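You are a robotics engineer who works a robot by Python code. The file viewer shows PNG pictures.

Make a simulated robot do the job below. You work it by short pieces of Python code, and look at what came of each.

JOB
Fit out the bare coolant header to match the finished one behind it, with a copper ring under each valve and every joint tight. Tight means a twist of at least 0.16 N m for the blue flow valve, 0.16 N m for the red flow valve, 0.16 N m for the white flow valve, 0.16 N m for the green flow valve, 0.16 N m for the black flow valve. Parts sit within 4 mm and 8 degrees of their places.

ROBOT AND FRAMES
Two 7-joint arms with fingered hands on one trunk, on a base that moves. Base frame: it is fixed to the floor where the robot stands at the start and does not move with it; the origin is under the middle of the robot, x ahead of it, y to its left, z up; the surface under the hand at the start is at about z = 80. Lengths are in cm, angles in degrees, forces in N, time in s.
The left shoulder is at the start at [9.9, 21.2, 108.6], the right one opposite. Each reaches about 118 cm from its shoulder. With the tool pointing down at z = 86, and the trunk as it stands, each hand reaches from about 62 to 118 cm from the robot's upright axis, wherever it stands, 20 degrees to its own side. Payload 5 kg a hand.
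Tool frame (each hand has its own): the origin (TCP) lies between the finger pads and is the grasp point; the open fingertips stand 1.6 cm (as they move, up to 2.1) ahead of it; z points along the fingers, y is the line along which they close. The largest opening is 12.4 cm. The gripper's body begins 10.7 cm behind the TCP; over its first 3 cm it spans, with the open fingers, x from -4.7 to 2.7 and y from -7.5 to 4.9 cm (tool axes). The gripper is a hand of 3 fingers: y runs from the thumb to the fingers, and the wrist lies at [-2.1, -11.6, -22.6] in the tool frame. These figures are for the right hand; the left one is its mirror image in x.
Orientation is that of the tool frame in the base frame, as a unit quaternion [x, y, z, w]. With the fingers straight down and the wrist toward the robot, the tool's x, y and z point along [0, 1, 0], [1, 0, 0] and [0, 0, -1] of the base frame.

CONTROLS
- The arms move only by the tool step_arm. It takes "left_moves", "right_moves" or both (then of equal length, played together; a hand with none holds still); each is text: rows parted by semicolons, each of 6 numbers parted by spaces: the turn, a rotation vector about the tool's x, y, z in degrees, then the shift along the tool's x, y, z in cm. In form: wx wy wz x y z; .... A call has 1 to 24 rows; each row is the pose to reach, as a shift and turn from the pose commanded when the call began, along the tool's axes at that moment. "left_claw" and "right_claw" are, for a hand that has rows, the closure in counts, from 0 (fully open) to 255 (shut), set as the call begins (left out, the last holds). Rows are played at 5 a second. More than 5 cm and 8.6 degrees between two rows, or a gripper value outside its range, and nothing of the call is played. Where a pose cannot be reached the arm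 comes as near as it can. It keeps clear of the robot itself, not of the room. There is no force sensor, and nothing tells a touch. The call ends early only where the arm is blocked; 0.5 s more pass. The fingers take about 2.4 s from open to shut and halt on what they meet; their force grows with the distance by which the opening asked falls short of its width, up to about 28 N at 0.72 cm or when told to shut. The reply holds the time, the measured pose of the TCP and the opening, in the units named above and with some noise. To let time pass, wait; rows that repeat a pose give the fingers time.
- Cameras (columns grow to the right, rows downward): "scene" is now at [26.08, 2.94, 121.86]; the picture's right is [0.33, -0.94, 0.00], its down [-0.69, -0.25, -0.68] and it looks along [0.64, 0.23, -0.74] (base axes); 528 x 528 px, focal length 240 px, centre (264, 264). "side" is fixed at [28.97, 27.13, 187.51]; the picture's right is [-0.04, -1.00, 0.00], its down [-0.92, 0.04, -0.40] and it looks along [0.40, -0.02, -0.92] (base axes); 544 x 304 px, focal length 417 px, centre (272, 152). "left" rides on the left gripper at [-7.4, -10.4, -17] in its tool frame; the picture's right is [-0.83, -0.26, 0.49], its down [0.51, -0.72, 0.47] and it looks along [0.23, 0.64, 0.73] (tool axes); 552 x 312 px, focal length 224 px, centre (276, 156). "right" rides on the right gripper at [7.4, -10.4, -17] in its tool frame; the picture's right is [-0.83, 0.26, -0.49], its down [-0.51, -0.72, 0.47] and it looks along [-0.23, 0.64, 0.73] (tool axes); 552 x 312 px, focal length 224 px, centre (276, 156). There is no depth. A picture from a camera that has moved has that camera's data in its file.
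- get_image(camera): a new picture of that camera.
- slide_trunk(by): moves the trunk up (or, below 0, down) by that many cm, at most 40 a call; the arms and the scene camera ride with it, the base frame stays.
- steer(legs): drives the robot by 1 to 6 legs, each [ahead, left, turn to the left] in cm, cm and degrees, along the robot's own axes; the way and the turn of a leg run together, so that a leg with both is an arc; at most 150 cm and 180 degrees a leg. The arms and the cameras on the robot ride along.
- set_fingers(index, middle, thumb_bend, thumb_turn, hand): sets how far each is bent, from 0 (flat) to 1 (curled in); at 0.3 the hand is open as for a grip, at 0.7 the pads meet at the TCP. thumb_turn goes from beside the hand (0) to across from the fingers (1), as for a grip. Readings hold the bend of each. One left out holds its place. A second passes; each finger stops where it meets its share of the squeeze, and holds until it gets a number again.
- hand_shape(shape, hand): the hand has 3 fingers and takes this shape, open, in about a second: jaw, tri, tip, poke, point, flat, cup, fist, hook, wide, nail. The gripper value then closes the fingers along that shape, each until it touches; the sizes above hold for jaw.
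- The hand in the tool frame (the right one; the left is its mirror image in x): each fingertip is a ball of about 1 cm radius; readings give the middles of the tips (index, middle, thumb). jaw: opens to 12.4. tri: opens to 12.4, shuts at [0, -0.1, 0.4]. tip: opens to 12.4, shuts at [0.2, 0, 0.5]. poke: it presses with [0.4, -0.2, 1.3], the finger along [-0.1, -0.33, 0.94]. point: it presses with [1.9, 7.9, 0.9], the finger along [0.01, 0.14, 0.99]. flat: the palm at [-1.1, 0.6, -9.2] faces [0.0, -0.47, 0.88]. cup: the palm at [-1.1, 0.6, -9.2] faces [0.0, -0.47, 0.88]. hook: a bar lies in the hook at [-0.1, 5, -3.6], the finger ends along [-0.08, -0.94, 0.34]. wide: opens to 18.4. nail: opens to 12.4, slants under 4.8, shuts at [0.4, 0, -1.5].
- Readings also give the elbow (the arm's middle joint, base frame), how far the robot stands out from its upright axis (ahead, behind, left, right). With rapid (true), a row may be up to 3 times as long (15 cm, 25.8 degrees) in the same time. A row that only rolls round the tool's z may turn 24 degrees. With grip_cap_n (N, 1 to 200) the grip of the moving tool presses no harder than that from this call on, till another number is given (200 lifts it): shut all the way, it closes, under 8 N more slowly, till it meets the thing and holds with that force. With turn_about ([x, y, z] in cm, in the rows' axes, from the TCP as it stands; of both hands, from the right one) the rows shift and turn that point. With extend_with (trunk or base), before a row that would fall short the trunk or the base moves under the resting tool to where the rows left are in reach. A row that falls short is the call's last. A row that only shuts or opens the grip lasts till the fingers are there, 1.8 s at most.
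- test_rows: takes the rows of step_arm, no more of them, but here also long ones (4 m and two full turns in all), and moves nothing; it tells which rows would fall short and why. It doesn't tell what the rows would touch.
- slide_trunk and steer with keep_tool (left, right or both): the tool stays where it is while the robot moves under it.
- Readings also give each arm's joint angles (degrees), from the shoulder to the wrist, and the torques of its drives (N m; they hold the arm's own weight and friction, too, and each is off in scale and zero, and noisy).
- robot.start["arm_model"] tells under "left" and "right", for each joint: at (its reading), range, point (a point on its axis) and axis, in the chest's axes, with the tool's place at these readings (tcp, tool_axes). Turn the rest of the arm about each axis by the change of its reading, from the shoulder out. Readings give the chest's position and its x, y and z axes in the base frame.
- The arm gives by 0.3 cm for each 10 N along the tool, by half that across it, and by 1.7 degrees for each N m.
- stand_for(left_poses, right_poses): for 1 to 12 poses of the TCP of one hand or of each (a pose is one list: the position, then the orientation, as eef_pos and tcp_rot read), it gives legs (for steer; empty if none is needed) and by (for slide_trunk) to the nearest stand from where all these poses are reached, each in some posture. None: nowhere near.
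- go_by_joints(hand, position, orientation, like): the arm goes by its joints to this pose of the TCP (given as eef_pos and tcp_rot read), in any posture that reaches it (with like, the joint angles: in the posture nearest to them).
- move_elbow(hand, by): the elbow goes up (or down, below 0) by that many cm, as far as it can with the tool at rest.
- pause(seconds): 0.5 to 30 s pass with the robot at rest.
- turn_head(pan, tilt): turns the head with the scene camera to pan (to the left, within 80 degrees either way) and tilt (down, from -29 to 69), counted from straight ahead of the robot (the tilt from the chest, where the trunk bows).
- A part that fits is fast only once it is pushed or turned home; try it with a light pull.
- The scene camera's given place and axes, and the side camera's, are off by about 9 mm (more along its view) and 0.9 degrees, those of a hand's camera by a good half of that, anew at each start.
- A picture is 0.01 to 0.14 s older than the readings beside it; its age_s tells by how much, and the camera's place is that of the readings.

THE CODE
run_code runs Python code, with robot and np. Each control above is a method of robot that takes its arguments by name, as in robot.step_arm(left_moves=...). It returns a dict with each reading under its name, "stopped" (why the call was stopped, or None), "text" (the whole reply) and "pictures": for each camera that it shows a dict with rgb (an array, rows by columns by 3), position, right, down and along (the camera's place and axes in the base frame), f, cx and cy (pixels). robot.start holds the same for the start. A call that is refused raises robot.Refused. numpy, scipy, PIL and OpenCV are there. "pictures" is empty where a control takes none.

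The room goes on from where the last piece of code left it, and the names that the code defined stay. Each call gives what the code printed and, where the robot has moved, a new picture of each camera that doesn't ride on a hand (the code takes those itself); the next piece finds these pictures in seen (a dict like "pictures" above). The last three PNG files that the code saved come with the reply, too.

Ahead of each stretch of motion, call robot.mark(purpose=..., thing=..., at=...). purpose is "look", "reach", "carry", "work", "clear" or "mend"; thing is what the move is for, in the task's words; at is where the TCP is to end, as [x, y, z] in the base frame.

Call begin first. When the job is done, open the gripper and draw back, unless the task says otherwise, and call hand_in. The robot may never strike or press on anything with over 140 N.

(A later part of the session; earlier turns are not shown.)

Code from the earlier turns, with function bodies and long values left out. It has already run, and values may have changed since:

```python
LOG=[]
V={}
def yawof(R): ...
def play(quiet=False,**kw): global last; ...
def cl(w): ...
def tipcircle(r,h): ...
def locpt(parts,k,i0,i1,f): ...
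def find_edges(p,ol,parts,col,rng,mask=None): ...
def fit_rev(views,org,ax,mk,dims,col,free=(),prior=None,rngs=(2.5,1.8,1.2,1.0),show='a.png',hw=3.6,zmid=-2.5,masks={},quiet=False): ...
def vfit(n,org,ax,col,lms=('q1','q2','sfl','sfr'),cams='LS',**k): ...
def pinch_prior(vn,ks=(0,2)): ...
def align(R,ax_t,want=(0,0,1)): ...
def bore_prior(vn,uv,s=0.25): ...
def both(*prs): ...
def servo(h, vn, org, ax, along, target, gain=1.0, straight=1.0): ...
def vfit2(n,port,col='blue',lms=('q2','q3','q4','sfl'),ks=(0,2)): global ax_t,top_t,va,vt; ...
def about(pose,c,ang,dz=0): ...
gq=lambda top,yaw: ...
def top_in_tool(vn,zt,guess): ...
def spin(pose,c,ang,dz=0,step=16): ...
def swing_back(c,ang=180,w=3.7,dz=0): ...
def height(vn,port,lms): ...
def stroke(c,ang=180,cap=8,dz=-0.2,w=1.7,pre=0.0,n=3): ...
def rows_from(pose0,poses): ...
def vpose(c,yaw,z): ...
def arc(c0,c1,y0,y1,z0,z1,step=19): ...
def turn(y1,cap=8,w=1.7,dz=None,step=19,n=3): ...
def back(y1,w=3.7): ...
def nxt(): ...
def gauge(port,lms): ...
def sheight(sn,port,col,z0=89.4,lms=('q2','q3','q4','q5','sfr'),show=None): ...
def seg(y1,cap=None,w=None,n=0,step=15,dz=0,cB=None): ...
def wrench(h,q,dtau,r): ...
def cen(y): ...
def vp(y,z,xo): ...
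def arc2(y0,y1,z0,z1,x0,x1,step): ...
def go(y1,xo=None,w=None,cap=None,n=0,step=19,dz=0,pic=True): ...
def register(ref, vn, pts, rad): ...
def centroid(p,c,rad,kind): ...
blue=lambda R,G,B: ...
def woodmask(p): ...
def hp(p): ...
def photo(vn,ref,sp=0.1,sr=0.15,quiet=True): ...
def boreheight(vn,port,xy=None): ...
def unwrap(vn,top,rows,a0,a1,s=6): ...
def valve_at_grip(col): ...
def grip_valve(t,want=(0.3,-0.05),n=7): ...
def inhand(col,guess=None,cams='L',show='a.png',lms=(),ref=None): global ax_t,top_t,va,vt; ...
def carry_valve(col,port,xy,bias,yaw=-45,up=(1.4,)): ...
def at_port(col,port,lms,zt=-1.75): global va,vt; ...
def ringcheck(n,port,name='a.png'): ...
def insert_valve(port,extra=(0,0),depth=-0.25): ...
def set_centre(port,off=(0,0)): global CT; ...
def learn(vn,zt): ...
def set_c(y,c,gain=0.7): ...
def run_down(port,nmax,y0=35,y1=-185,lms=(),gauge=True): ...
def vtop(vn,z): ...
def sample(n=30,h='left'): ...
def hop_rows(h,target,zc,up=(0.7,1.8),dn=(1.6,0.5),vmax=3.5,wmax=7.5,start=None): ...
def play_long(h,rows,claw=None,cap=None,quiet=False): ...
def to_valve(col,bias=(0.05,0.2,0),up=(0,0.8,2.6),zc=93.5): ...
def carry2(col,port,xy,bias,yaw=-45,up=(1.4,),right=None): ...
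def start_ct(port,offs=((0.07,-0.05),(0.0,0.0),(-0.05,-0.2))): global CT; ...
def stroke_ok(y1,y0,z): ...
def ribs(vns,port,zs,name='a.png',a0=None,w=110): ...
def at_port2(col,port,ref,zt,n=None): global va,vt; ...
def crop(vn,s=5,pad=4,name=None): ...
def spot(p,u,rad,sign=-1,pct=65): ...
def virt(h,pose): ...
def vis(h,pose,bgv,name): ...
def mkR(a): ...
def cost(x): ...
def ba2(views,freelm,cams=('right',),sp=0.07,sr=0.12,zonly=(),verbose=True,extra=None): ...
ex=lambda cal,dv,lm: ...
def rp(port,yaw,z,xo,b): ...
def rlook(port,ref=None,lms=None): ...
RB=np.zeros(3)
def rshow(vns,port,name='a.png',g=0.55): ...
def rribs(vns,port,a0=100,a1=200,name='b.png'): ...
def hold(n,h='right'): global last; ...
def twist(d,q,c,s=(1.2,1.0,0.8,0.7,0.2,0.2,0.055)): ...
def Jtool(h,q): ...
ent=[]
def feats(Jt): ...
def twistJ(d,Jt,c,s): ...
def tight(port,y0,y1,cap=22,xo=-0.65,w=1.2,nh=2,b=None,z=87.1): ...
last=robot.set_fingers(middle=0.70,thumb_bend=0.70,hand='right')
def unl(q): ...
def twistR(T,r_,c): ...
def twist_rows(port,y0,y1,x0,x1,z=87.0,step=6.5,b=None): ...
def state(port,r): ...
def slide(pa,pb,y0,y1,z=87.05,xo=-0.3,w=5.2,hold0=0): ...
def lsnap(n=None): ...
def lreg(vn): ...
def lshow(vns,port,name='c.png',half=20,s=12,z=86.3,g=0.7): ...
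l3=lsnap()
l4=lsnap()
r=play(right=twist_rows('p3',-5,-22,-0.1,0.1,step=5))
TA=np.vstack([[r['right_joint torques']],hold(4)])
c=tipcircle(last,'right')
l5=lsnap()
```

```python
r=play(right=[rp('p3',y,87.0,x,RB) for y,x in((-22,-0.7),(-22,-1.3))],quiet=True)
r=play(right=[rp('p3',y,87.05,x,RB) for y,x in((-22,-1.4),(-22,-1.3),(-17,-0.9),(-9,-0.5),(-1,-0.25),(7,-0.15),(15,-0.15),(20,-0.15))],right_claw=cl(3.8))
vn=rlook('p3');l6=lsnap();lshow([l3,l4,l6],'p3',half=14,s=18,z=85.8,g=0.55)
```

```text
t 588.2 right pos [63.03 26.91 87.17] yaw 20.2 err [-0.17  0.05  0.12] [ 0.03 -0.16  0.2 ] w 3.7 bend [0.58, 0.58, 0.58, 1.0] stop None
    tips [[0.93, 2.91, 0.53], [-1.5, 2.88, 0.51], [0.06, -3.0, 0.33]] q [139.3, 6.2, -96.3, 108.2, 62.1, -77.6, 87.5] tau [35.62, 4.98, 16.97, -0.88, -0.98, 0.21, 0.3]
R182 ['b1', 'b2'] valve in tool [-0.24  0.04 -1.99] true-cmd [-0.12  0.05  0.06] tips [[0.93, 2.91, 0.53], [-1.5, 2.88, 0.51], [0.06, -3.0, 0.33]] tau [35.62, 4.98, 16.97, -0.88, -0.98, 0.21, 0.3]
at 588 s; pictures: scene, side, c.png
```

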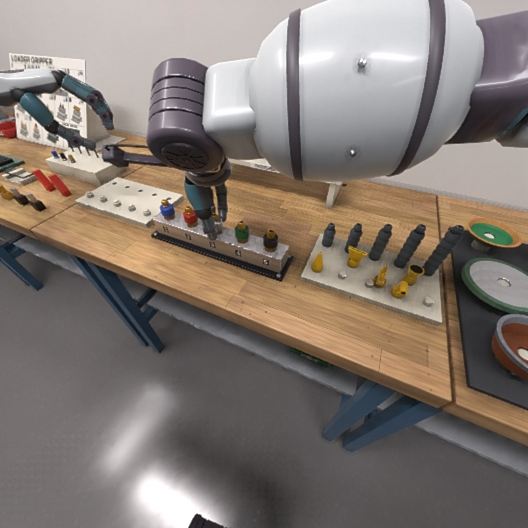

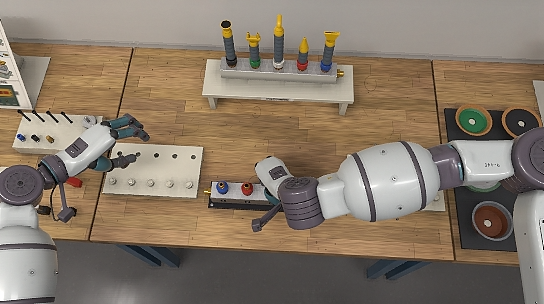

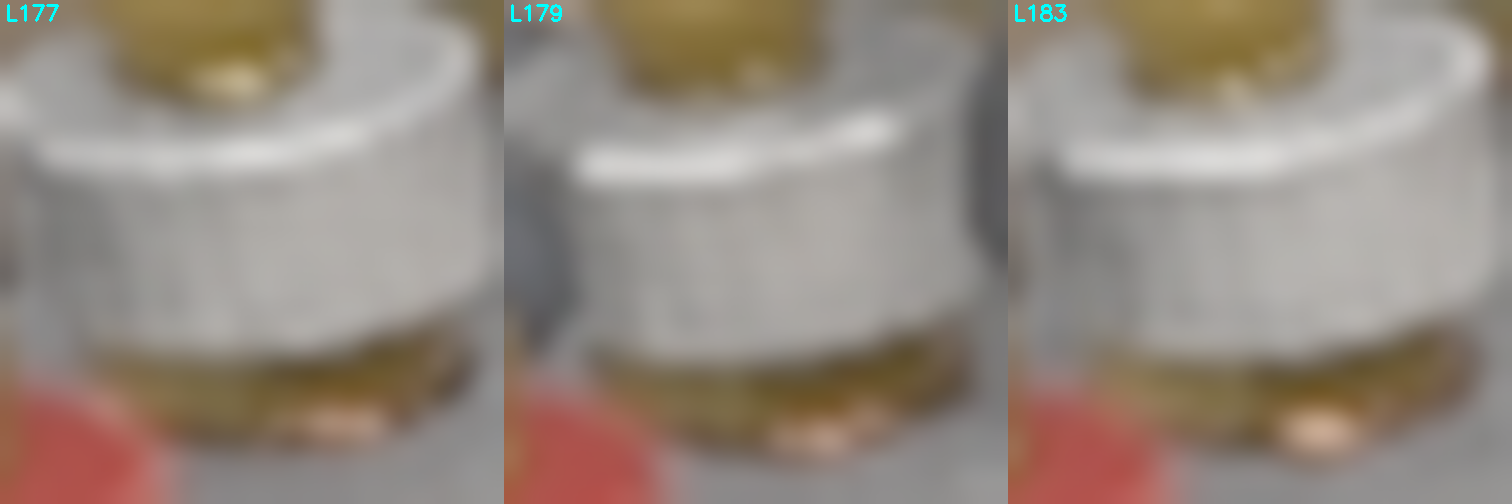

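```python
def final_twist(port,y0,x0=-0.2,x1=0.7,b=None,nclose=2):
    b=RB if b is None else b
    rows=[rp(port,y0,87.0,x0,b)]*nclose+[rp(port,y0-a,87.0,x0+(x1-x0)*f,b) for a,f in((2,0),(7,0.05),(12,0.25),(16,0.55),(20,0.85),(23,1))]
    r=play(right=rows,right_claw=cl(0.3),grip_cap_n=26);return state(port,r)
vn=final_twist('p3',20);l7=lsnap();lshow([l3,l6,l7],'p3',half=14,s=18,z=85.8,g=0.55)
```

```text
t 591.0 right pos [63.07 27.1  86.93] yaw -1.8 err [-0.15  1.1  -0.07] [ 0.64 -0.34  1.22] w 1.88 bend [0.66, 0.63, 0.64, 1.0] stop None
    tips [[1.16, 1.49, 0.52], [-1.49, 2.1, 0.42], [-0.63, -1.98, 0.35]] q [139.0, 1.5, -96.2, 105.5, 63.6, -90.9, 107.2] tau [37.82, 17.63, 10.44, -0.58, 0.56, -4.69, -0.49]
circle (array([-0.54,  0.17]), np.float64(2.1517176036440637))
dtau [ 1.37 -4.56 -0.67] F [-18.29   0.28   0.08] Mz 0.17
R184 ['b1', 'b2'] valve in tool [-0.29  0.18 -2.17] true-cmd [-0.18  1.03 -0.07] tips [[1.16, 1.49, 0.52], [-1.49, 2.1, 0.42], [-0.63, -1.98, 0.35]] tau [37.82, 17.63, 10.44, -0.58, 0.56, -4.69, -0.49]
at 591 s; pictures: scene, side, c.png
```

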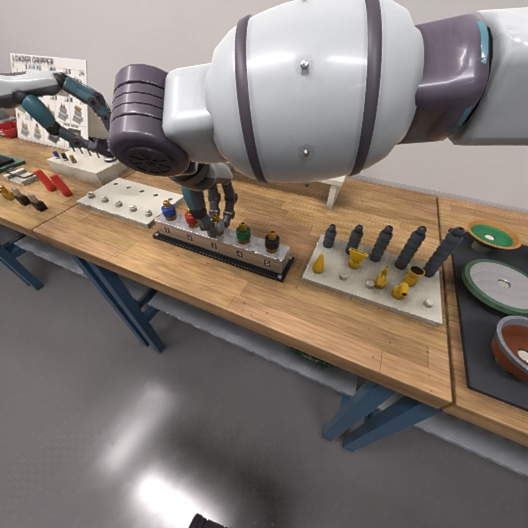

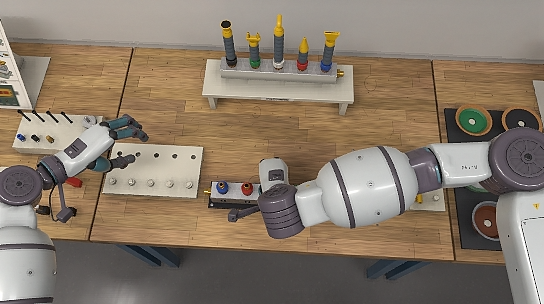

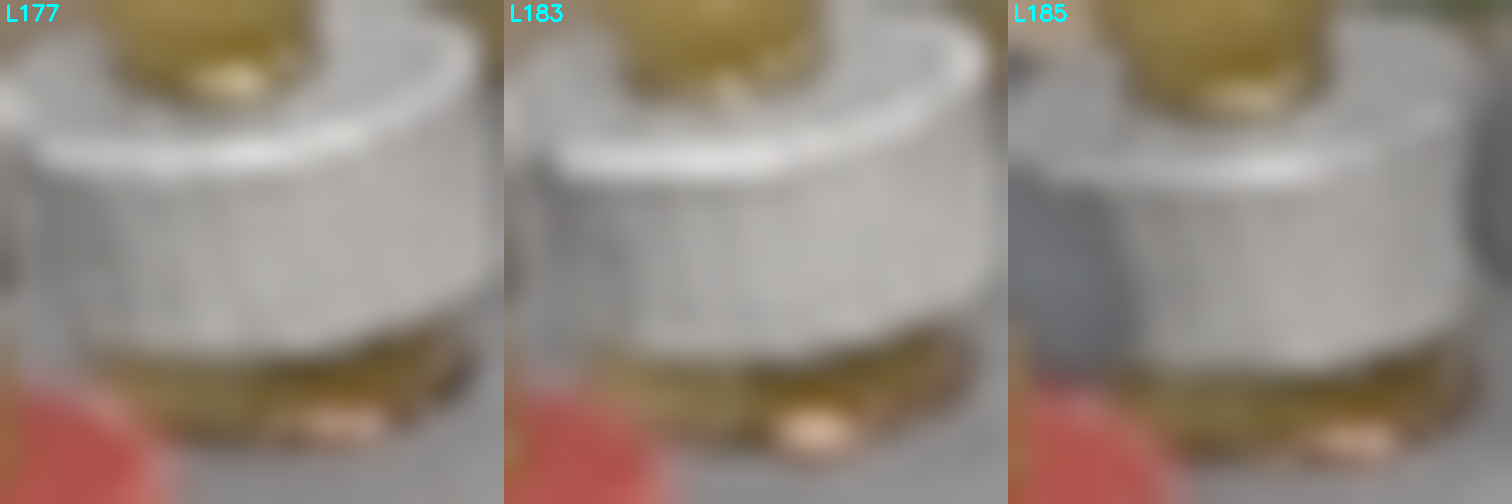

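```python
r=play(right=[rp('p3',-4,87.0,0.95,RB),rp('p3',-5,87.0,1.1,RB)]);vn=state('p3',r)
def unload_slide(pa,pb,y0,y1=20,xo=-0.15):
    play(right=[rp(pa,y0,87.0,0.45,RB),rp(pa,y0+2,87.0,-0.2,RB)],quiet=True)
    return slide(pa,pb,y0+2,y1,xo=xo,hold0=2)
robot.mark(purpose='reach',thing='red flow valve',at=list(rp('p2',20,87.05,-0.15,RB)[0]))
r=unload_slide('p3','p2',-5)
vn=rlook('p2');G0=vn;l8=lsnap();lshow([l3,l7,l8],'p3',half=14,s=18,z=85.8,g=0.55);lshow([l8],'p2','b.png',half=18,s=18,z=86,g=0.6);rshow([vn],'p2',g=0.8)
```

```text
t 591.6 right pos [63.04 27.05 86.94] yaw -3.6 err [-0.12  1.44 -0.06] [ 0.8  -0.2   1.44] w 1.79 bend [0.66, 0.63, 0.64, 1.0] stop None
    tips [[1.25, 1.71, 0.4], [-1.49, 2.1, 0.42], [-0.49, -1.84, 0.26]] q [139.0, 1.2, -96.1, 105.2, 64.1, -92.1, 108.8] tau [35.83, 21.18, 9.29, -0.74, 1.36, -6.23, -1.17]
circle (array([-0.35,  0.29]), np.float64(2.137184285258656))
dtau [ 2.16 -6.08 -1.35] F [-25.9   -0.1    0.17] Mz -0.28
R186 ['b1', 'b2'] valve in tool [-0.22  0.19 -2.16] true-cmd [-0.13  1.36 -0.05] tips [[1.25, 1.71, 0.4], [-1.49, 2.1, 0.42], [-0.49, -1.84, 0.26]] tau [35.83, 21.18, 9.29, -0.74, 1.36, -6.23, -1.17]
t 595.5 right pos [63.65 33.39 87.04] yaw 20.2 err [-0.11  0.13 -0.01] [0.  0.  0.2] w 5.15 bend [0.53, 0.53, 0.53, 1.0] stop None
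    tips [[0.74, 3.51, 0.47], [-1.61, 3.52, 0.58], [0.0, -3.68, 0.42]] q [135.5, -1.1, -92.6, 99.6, 60.6, -80.8, 84.4] tau [37.31, 4.55, 18.47, 0.33, -1.01, 0.21, 0.28]
R187 ['b1'] valve in tool [-0.25 -0.02 -1.99] true-cmd [-0.08  0.1   0.08] tips [[0.74, 3.51, 0.47], [-1.61, 3.52, 0.58], [0.0, -3.68, 0.42]] tau [37.31, 4.55, 18.47, 0.33, -1.01, 0.21, 0.28]
at 596 s; pictures: scene, side, c.png, b.png, a.png
```

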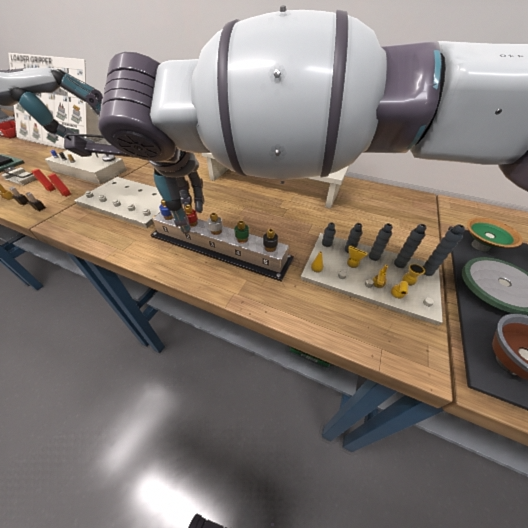

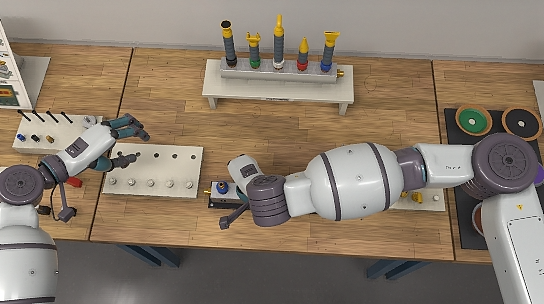

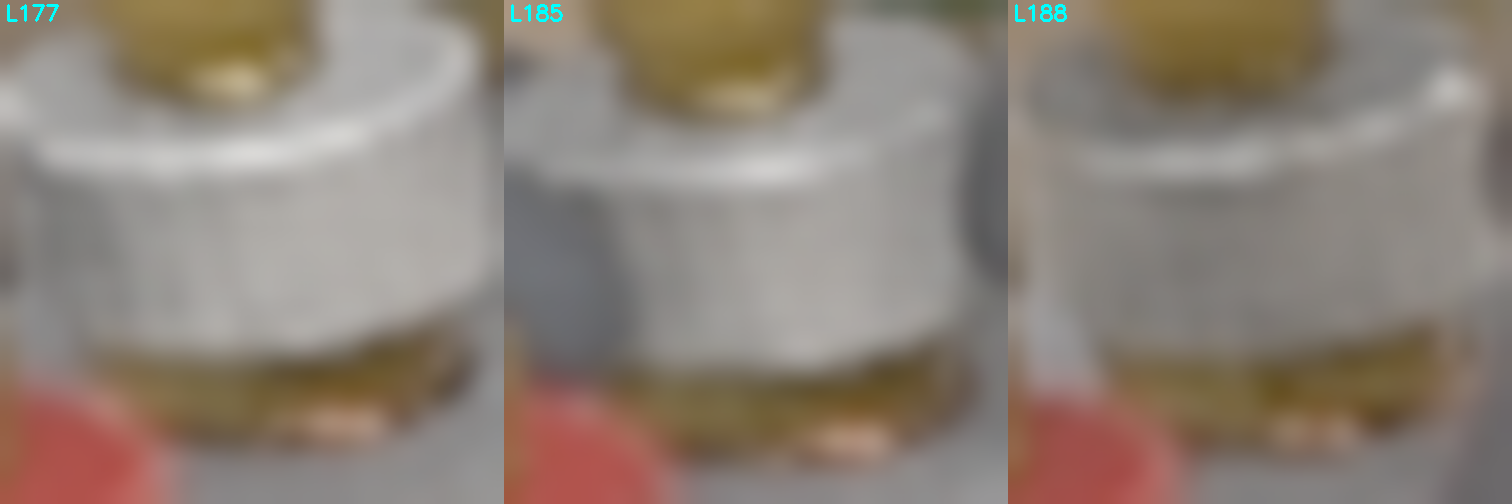

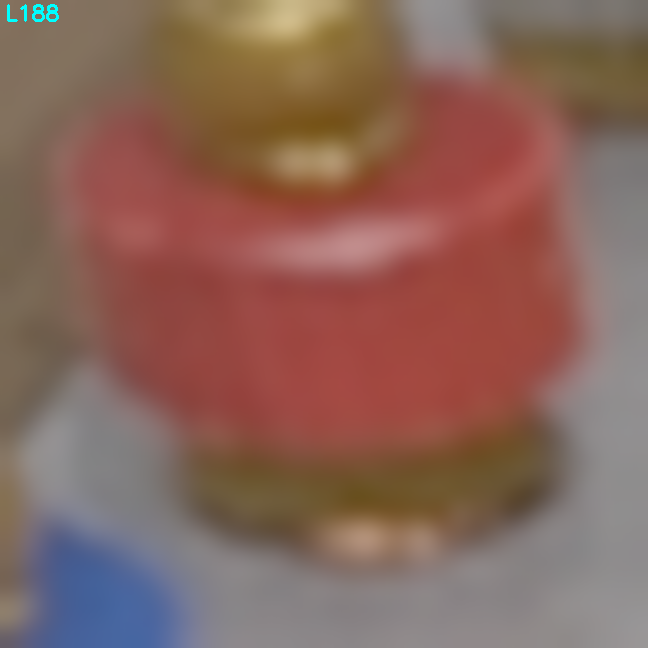

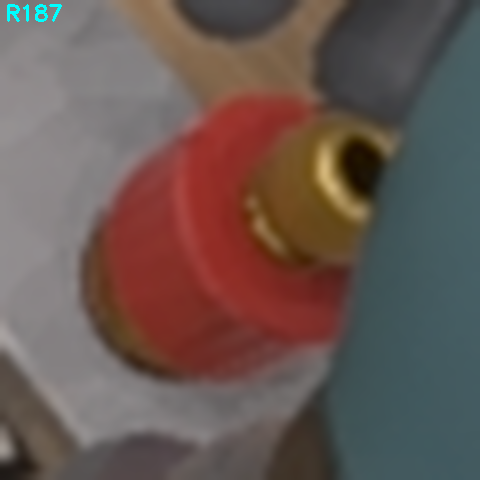

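```python
robot.mark(purpose='work',thing='red flow valve',at=list(rp('p2',-5,87.0,0.7,RB)[0]))
vn=final_twist('p2',20,x0=-0.2,x1=0.75,nclose=3);l9=lsnap();lshow([l8,l9],'p2',half=18,s=18,z=86,g=0.6);rribs([G0,vn],'p2',80,200);rshow([G0,vn],'p2',g=0.8)
```

```text
t 598.7 right pos [63.57 33.28 87.06] yaw -2.1 err [-0.2   0.93  0.06] [0.17 0.16 0.89] w 1.96 bend [0.65, 0.63, 0.64, 1.0] stop None
    tips [[1.12, 1.87, 0.33], [-1.55, 2.0, 0.49], [0.05, -2.0, 0.32]] q [136.0, -5.9, -93.2, 96.0, 62.2, -93.8, 103.9] tau [34.56, 14.98, 12.07, -0.04, 0.69, -4.37, -0.66]
circle (array([-0.3 ,  0.18]), np.float64(2.2078092559102407))
dtau [ 1.5  -4.29 -0.84] F [-17.89  -1.53   0.21] Mz -0.03
R189 ['b1'] valve in tool [-0.14  0.11 -2.08] true-cmd [-0.13  0.92  0.04] tips [[1.12, 1.87, 0.33], [-1.55, 2.0, 0.49], [0.05, -2.0, 0.32]] tau [34.56, 14.98, 12.07, -0.04, 0.69, -4.37, -0.66]
at 599 s; pictures: scene, side, c.png, b.png, a.png
```

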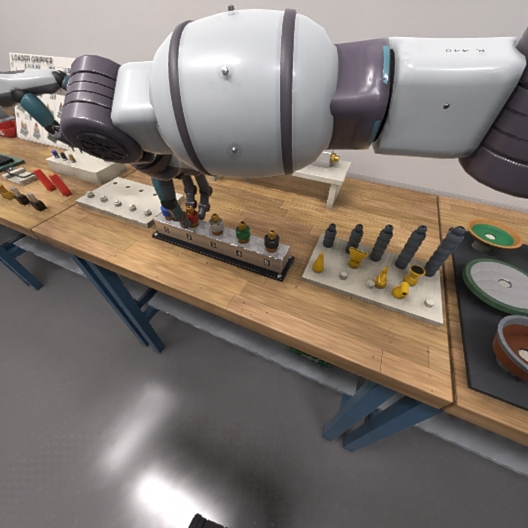

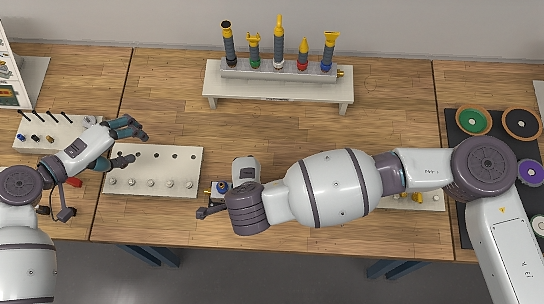

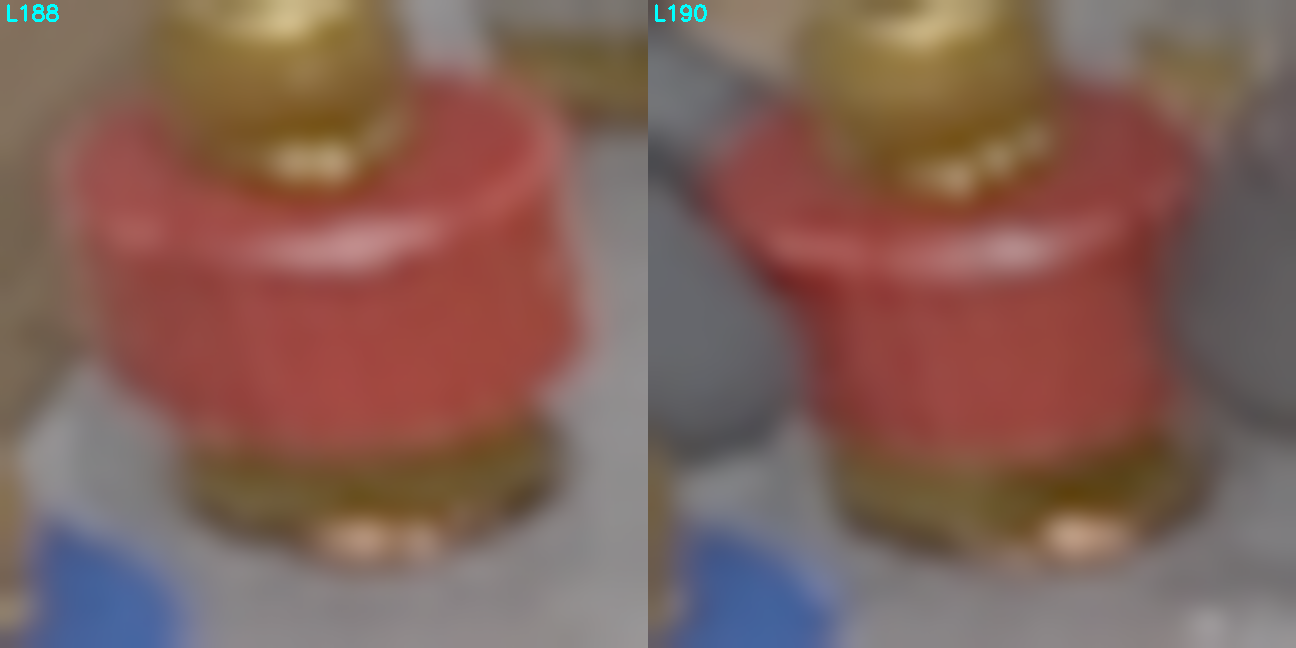

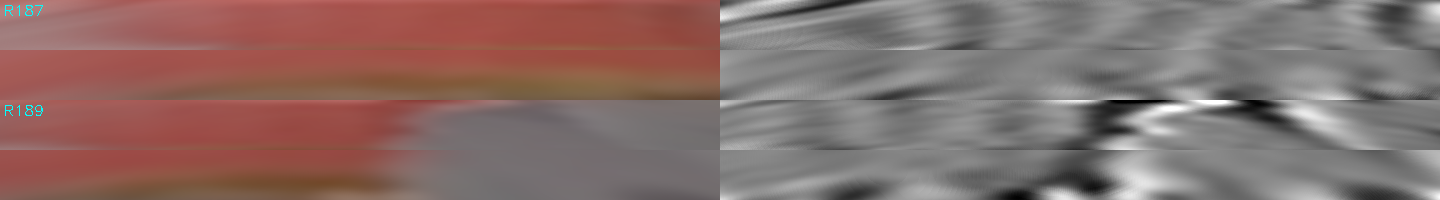

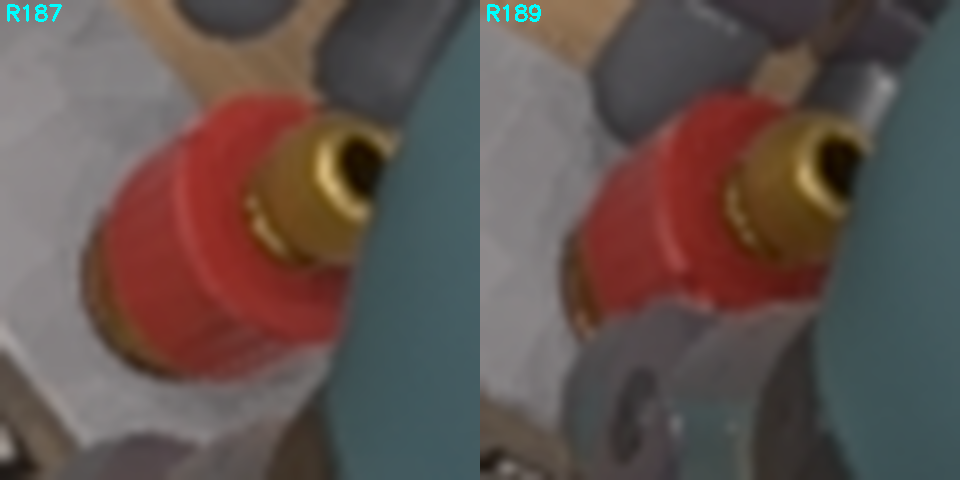

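```python
r=play(right=twist_rows('p2',-3,-20,0.75,0.75,step=5));vn2=state('p2',r);l10=lsnap();lshow([l8,l9,l10],'p2',half=15,s=16,z=86,g=0.6);rribs([G0,vn,vn2],'p2',60,180)
```

```text
t 600.2 right pos [63.4  33.01 86.95] yaw -19.2 err [-0.15  0.63 -0.05] [ 0.32 -0.06  0.78] w 1.91 bend [0.62, 0.67, 0.64, 1.0] stop None
    tips [[1.1, 2.07, 0.55], [-1.65, 1.6, 0.44], [-0.12, -1.97, 0.26]] q [136.4, -9.8, -92.8, 91.5, 65.9, -103.3, 117.5] tau [33.63, 12.35, 12.44, 0.37, 1.11, -3.88, -0.52]
circle (array([0.01, 0.2 ]), np.float64(2.170052888927183))
dtau [ 1.88 -3.6  -0.7 ] F [-15.76   0.45   0.11] Mz -0.01
R191 ['b1'] valve in tool [ 0.31  0.04 -2.26] true-cmd [ 0.06  0.47 -0.14] tips [[1.1, 2.07, 0.55], [-1.65, 1.6, 0.44], [-0.12, -1.97, 0.26]] tau [33.63, 12.35, 12.44, 0.37, 1.11, -3.88, -0.52]
at 600 s; pictures: scene, side, c.png, b.png
```

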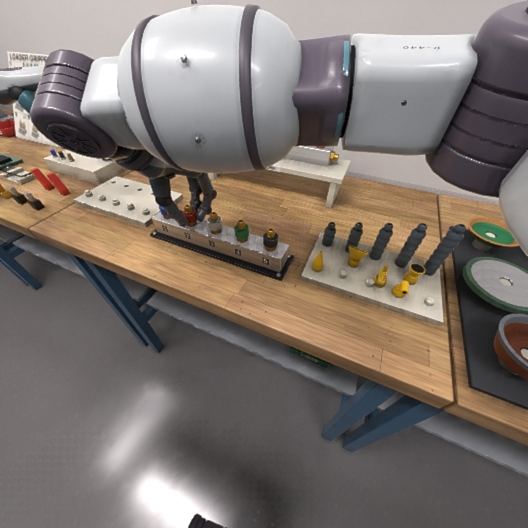

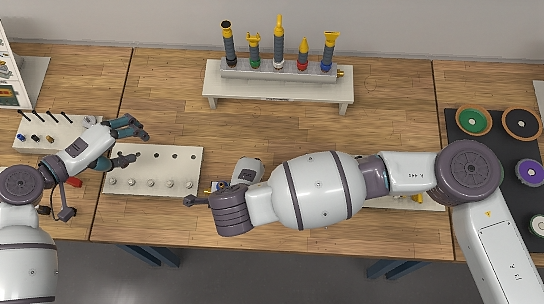

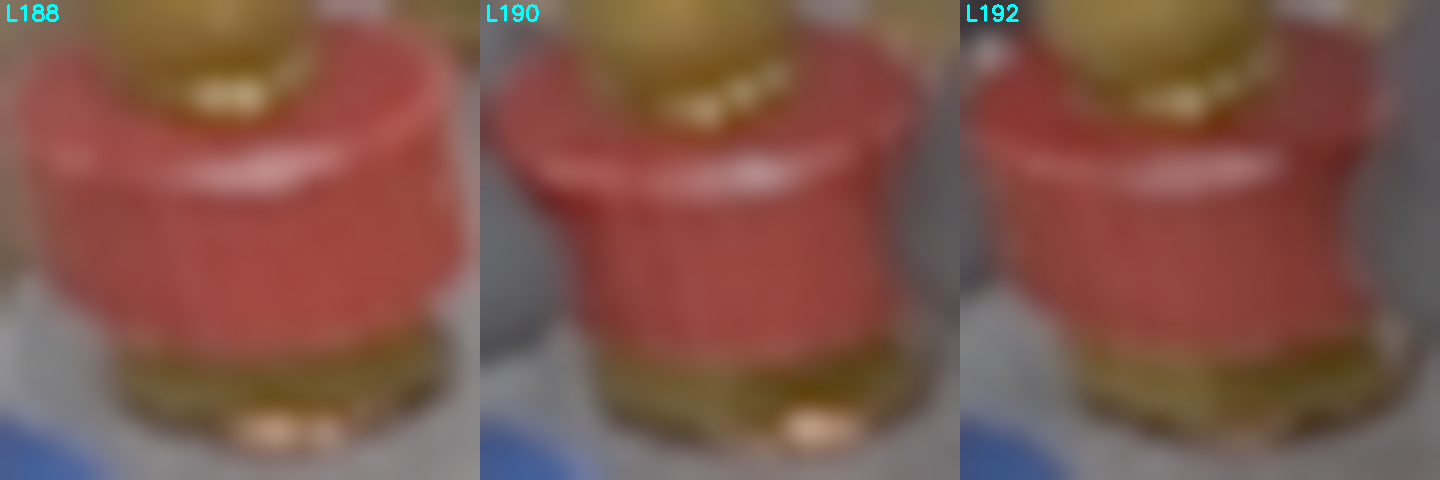

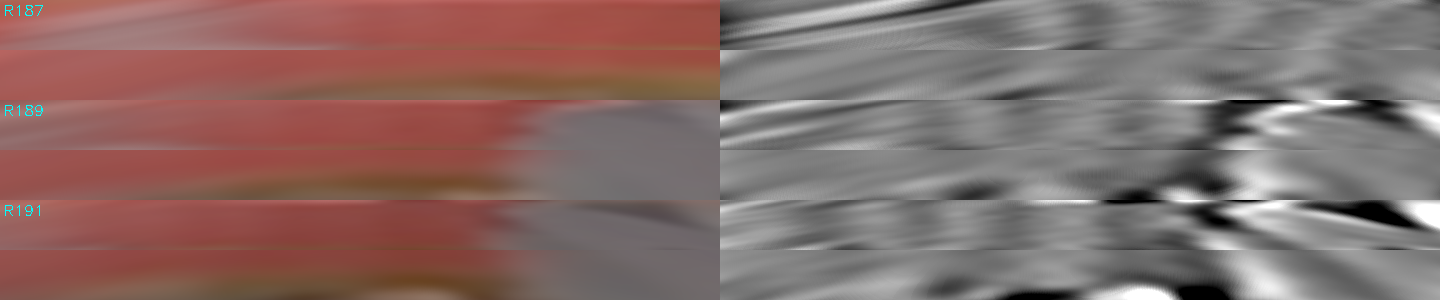

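```python
play(right=[rp('p2',-20,87.0,0.4,RB)],quiet=True)
r=play(right=[rp('p2',y,87.05,x,RB) for y,x in((-20,0.15),(-16,0.0),(-3,-0.15),(11,-0.2),(20,-0.2))],right_claw=cl(3.7))
vn=rlook('p2');G1=vn
vn=final_twist('p2',20,x0=-0.25,x1=0.85);l11=lsnap();lshow([l9,l10,l11],'p2',half=15,s=16,z=86,g=0.6);rribs([G0,'R189','R191',G1,vn],'p2',60,180)
```

```text
t 602.1 right pos [63.74 33.32 86.92] yaw 20.0 err [-0.    0.02 -0.13] [-0.13 -0.19 -0.05] w 3.58 bend [0.58, 0.58, 0.59, 1.0] stop None
    tips [[0.85, 2.8, 0.47], [-1.65, 2.73, 0.5], [0.04, -2.95, 0.37]] q [135.7, -1.3, -93.1, 99.5, 60.5, -80.8, 84.9] tau [35.57, 3.77, 18.08, 0.04, -0.89, 0.3, 0.22]
R193 ['b1'] valve in tool [-0.29 -0.05 -2.14] true-cmd [-0.03  0.09 -0.07] tips [[0.85, 2.8, 0.47], [-1.65, 2.73, 0.5], [0.04, -2.95, 0.37]] tau [35.57, 3.77, 18.08, 0.04, -0.89, 0.3, 0.22]
t 604.6 right pos [63.5  33.46 86.88] yaw -1.6 err [-0.27  1.21 -0.12] [ 0.72 -0.42  1.38] w 1.83 bend [0.66, 0.62, 0.63, 1.0] stop None
    tips [[1.28, 1.65, 0.5], [-1.55, 2.19, 0.5], [-0.32, -1.87, 0.26]] q [135.8, -5.8, -93.4, 96.6, 61.3, -93.4, 104.3] tau [36.74, 20.32, 9.35, -0.93, 0.56, -5.72, -1.01]
circle (array([-0.44,  0.31]), np.float64(2.1826826021761994))
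dtau [ 1.37 -5.64 -1.19] F [-23.23   0.62   0.1 ] Mz -0.24
R194 ['b1'] valve in tool [-0.26  0.12 -2.32] true-cmd [-0.11  1.16 -0.19] tips [[1.28, 1.65, 0.5], [-1.55, 2.19, 0.5], [-0.32, -1.87, 0.26]] tau [36.74, 20.32, 9.35, -0.93, 0.56, -5.72, -1.01]
at 605 s; pictures: scene, side, c.png, b.png
```

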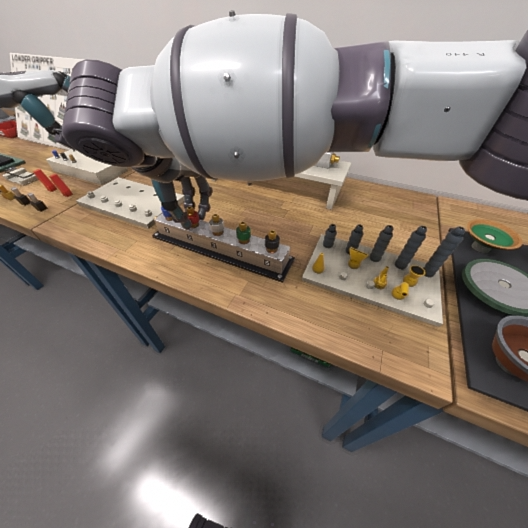

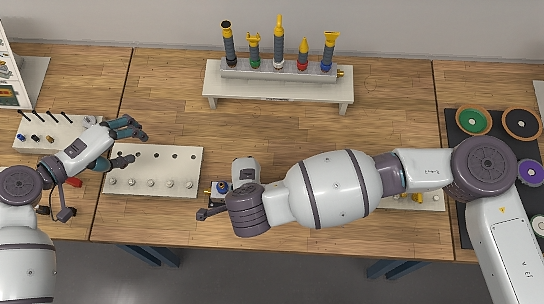

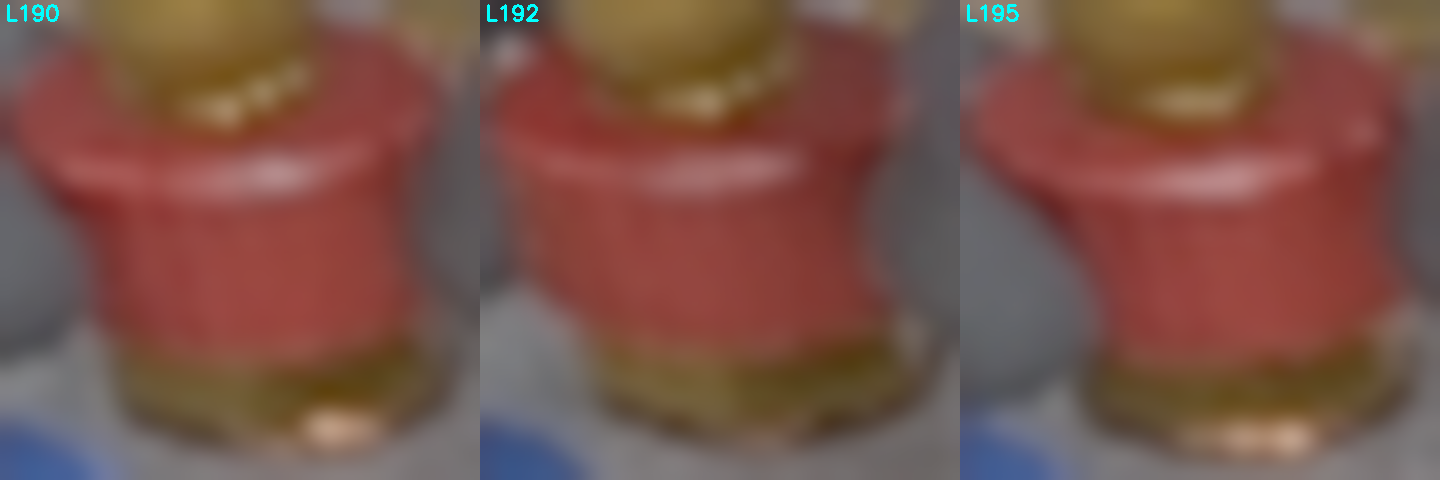

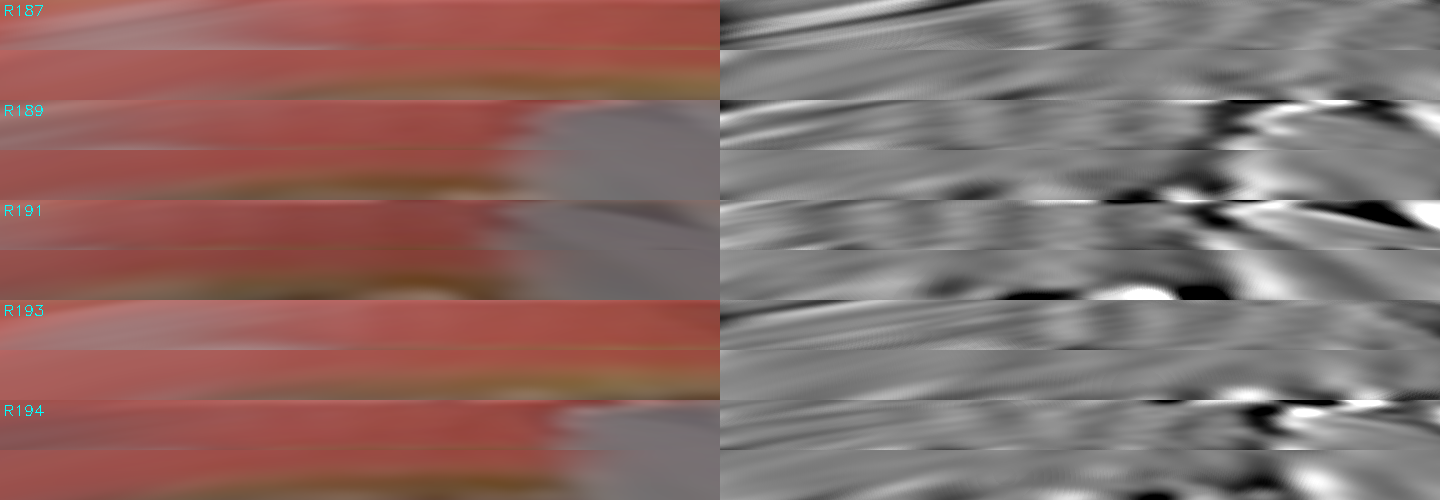

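```python
r=play(right=twist_rows('p2',-3,-14,0.85,0.85,step=5));vn2=state('p2',r);l12=lsnap();lshow([l10,l11,l12],'p2',half=15,s=16,z=86,g=0.6);rribs([G1,vn,vn2],'p2',60,180)
```

```text
t 605.7 right pos [63.6  33.44 86.99] yaw -12.8 err [-0.    1.18 -0.01] [ 0.69 -0.33  1.25] w 1.7 bend [0.65, 0.62, 0.63, 1.0] stop None
    tips [[1.2, 1.54, 0.5], [-1.59, 2.08, 0.59], [-0.61, -1.91, 0.14]] q [135.2, -8.5, -92.7, 93.2, 63.2, -100.0, 112.6] tau [35.72, 17.71, 11.41, 0.85, 1.41, -6.15, -0.91]
circle (array([-0.5 ,  0.23]), np.float64(2.1450821982414476))
dtau [ 2.2  -5.94 -1.09] F [-24.65   1.74   0.04] Mz -0.04
R196 ['b1'] valve in tool [-0.25  0.13 -2.24] true-cmd [ 0.08  1.15 -0.11] tips [[1.2, 1.54, 0.5], [-1.59, 2.08, 0.59], [-0.61, -1.91, 0.14]] tau [35.72, 17.71, 11.41, 0.85, 1.41, -6.15, -0.91]
at 606 s; pictures: scene, side, c.png, b.png
```

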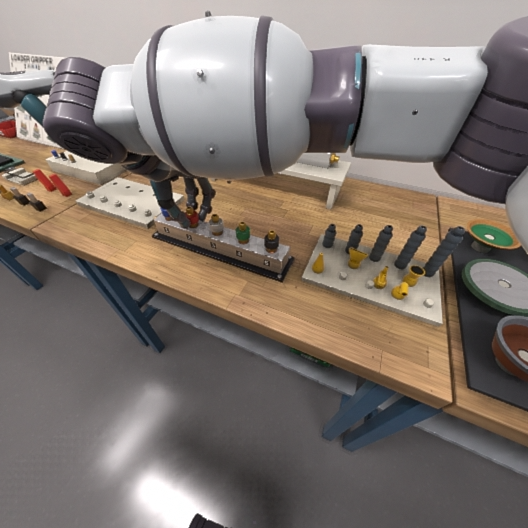

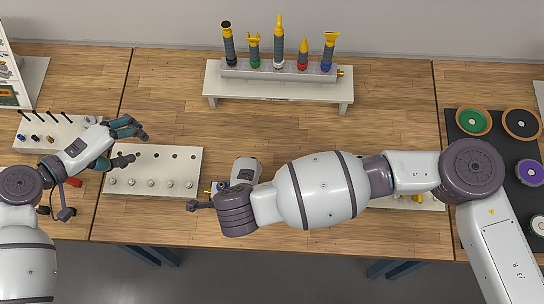

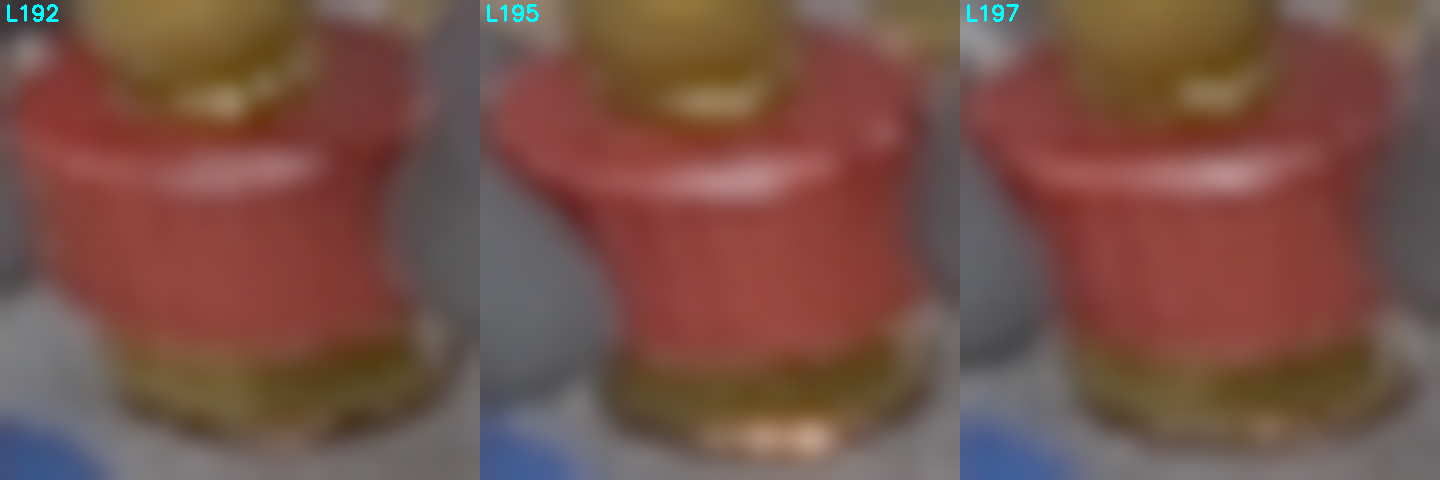

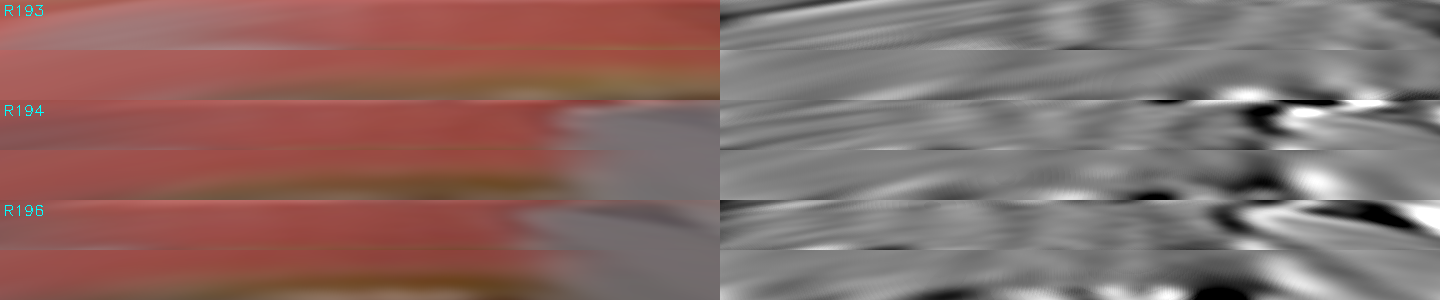

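```python
robot.mark(purpose='reach',thing='blue flow valve',at=list(rp('p1',20,87.05,-0.2,RB)[0]))
r=unload_slide('p2','p1',-14,xo=-0.2)
vn=rlook('p1');G0=vn;l13=lsnap()
robot.mark(purpose='work',thing='blue flow valve',at=list(rp('p1',-5,87.0,0.8,RB)[0]))
vn=final_twist('p1',20,x0=-0.25,x1=0.8,nclose=3);l14=lsnap();lshow([l13,l14],'p1',half=20,s=14,z=86,g=0.55);rribs([G0,vn],'p1',80,200)
```

```text
t 609.8 right pos [64.22 39.86 87.08] yaw 20.0 err [-0.08  0.17  0.03] [ 0.16  0.03 -0.05] w 5.11 bend [0.53, 0.53, 0.54, 1.0] stop None
    tips [[0.78, 3.59, 0.42], [-1.6, 3.66, 0.47], [-0.1, -3.72, 0.39]] q [134.6, -8.8, -92.6, 89.8, 60.5, -80.0, 82.8] tau [36.31, 5.44, 17.48, -0.38, -0.79, 0.31, 0.22]
R198 [] valve in tool [-0.25 -0.06 -2.07] true-cmd [-0.02  0.06  0.  ] tips [[0.78, 3.59, 0.42], [-1.6, 3.66, 0.47], [-0.1, -3.72, 0.39]] tau [36.31, 5.44, 17.48, -0.38, -0.79, 0.31, 0.22]
t 613.4 right pos [64.13 39.75 86.85] yaw -1.8 err [-0.2   1.07 -0.15] [ 0.56 -0.1   1.22] w 2.01 bend [0.65, 0.63, 0.63, 1.0] stop None
    tips [[1.07, 1.81, 0.5], [-1.66, 2.12, 0.58], [-0.39, -1.96, 0.17]] q [135.7, -13.3, -93.2, 86.3, 61.8, -92.4, 101.8] tau [36.52, 19.36, 12.25, -0.76, 0.14, -5.5, -0.68]
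circle (array([-0.49,  0.25]), np.float64(2.208758860238442))
dtau [ 0.95 -5.46 -0.86] F [-21.48   0.98   0.06] Mz 0.08
R200 [] valve in tool [-0.21  0.02 -2.32] true-cmd [-0.03  1.05 -0.2 ] tips [[1.07, 1.81, 0.5], [-1.66, 2.12, 0.58], [-0.39, -1.96, 0.17]] tau [36.52, 19.36, 12.25, -0.76, 0.14, -5.5, -0.68]
at 613 s; pictures: scene, side, c.png, b.png
```

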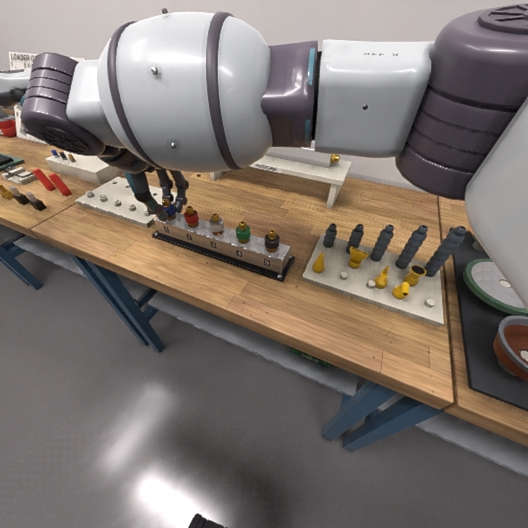

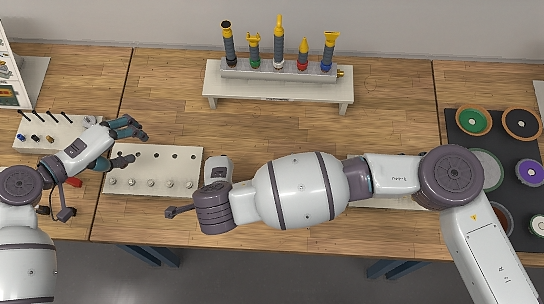

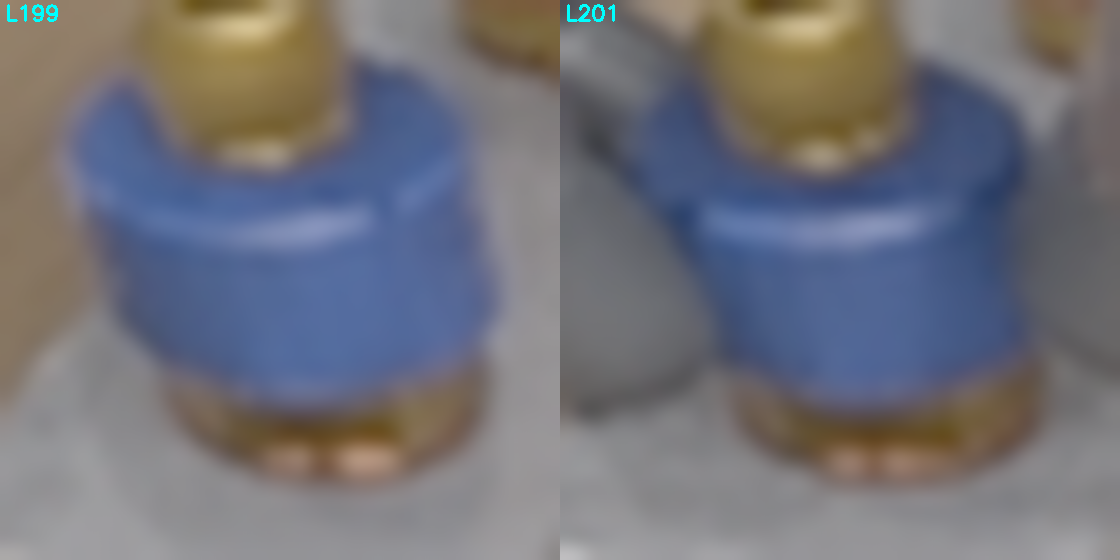

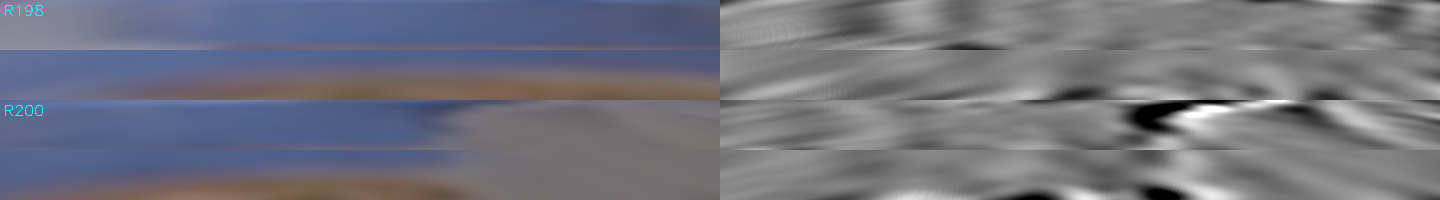

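```python
r=play(right=twist_rows('p1',-3,-15,0.8,0.85,step=5));vn2=state('p1',r);l15=lsnap();lshow([l13,l14,l15],'p1',half=20,s=12,z=86,g=0.55)
```

```text
t 614.6 right pos [64.02 39.17 86.95] yaw -14.4 err [-0.13  0.52 -0.05] [ 0.3  -0.2   0.62] w 1.96 bend [0.62, 0.69, 0.63, 1.0] stop None
    tips [[0.99, 2.22, 0.45], [-1.46, 1.37, 0.3], [-0.11, -2.04, 0.31]] q [135.0, -16.1, -92.8, 82.5, 63.3, -99.9, 110.9] tau [35.31, 10.74, 14.97, 0.95, 0.1, -2.67, -0.38]
circle (array([0.35, 0.11]), np.float64(2.201900586543728))
dtau [ 0.9  -2.48 -0.56] F [-10.54   0.59   0.07] Mz -0.12
R202 [] valve in tool [ 0.49  0.12 -2.22] true-cmd [-0.07  0.42 -0.1 ] tips [[0.99, 2.22, 0.45], [-1.46, 1.37, 0.3], [-0.11, -2.04, 0.31]] tau [35.31, 10.74, 14.97, 0.95, 0.1, -2.67, -0.38]
at 615 s; pictures: scene, side, c.png
```

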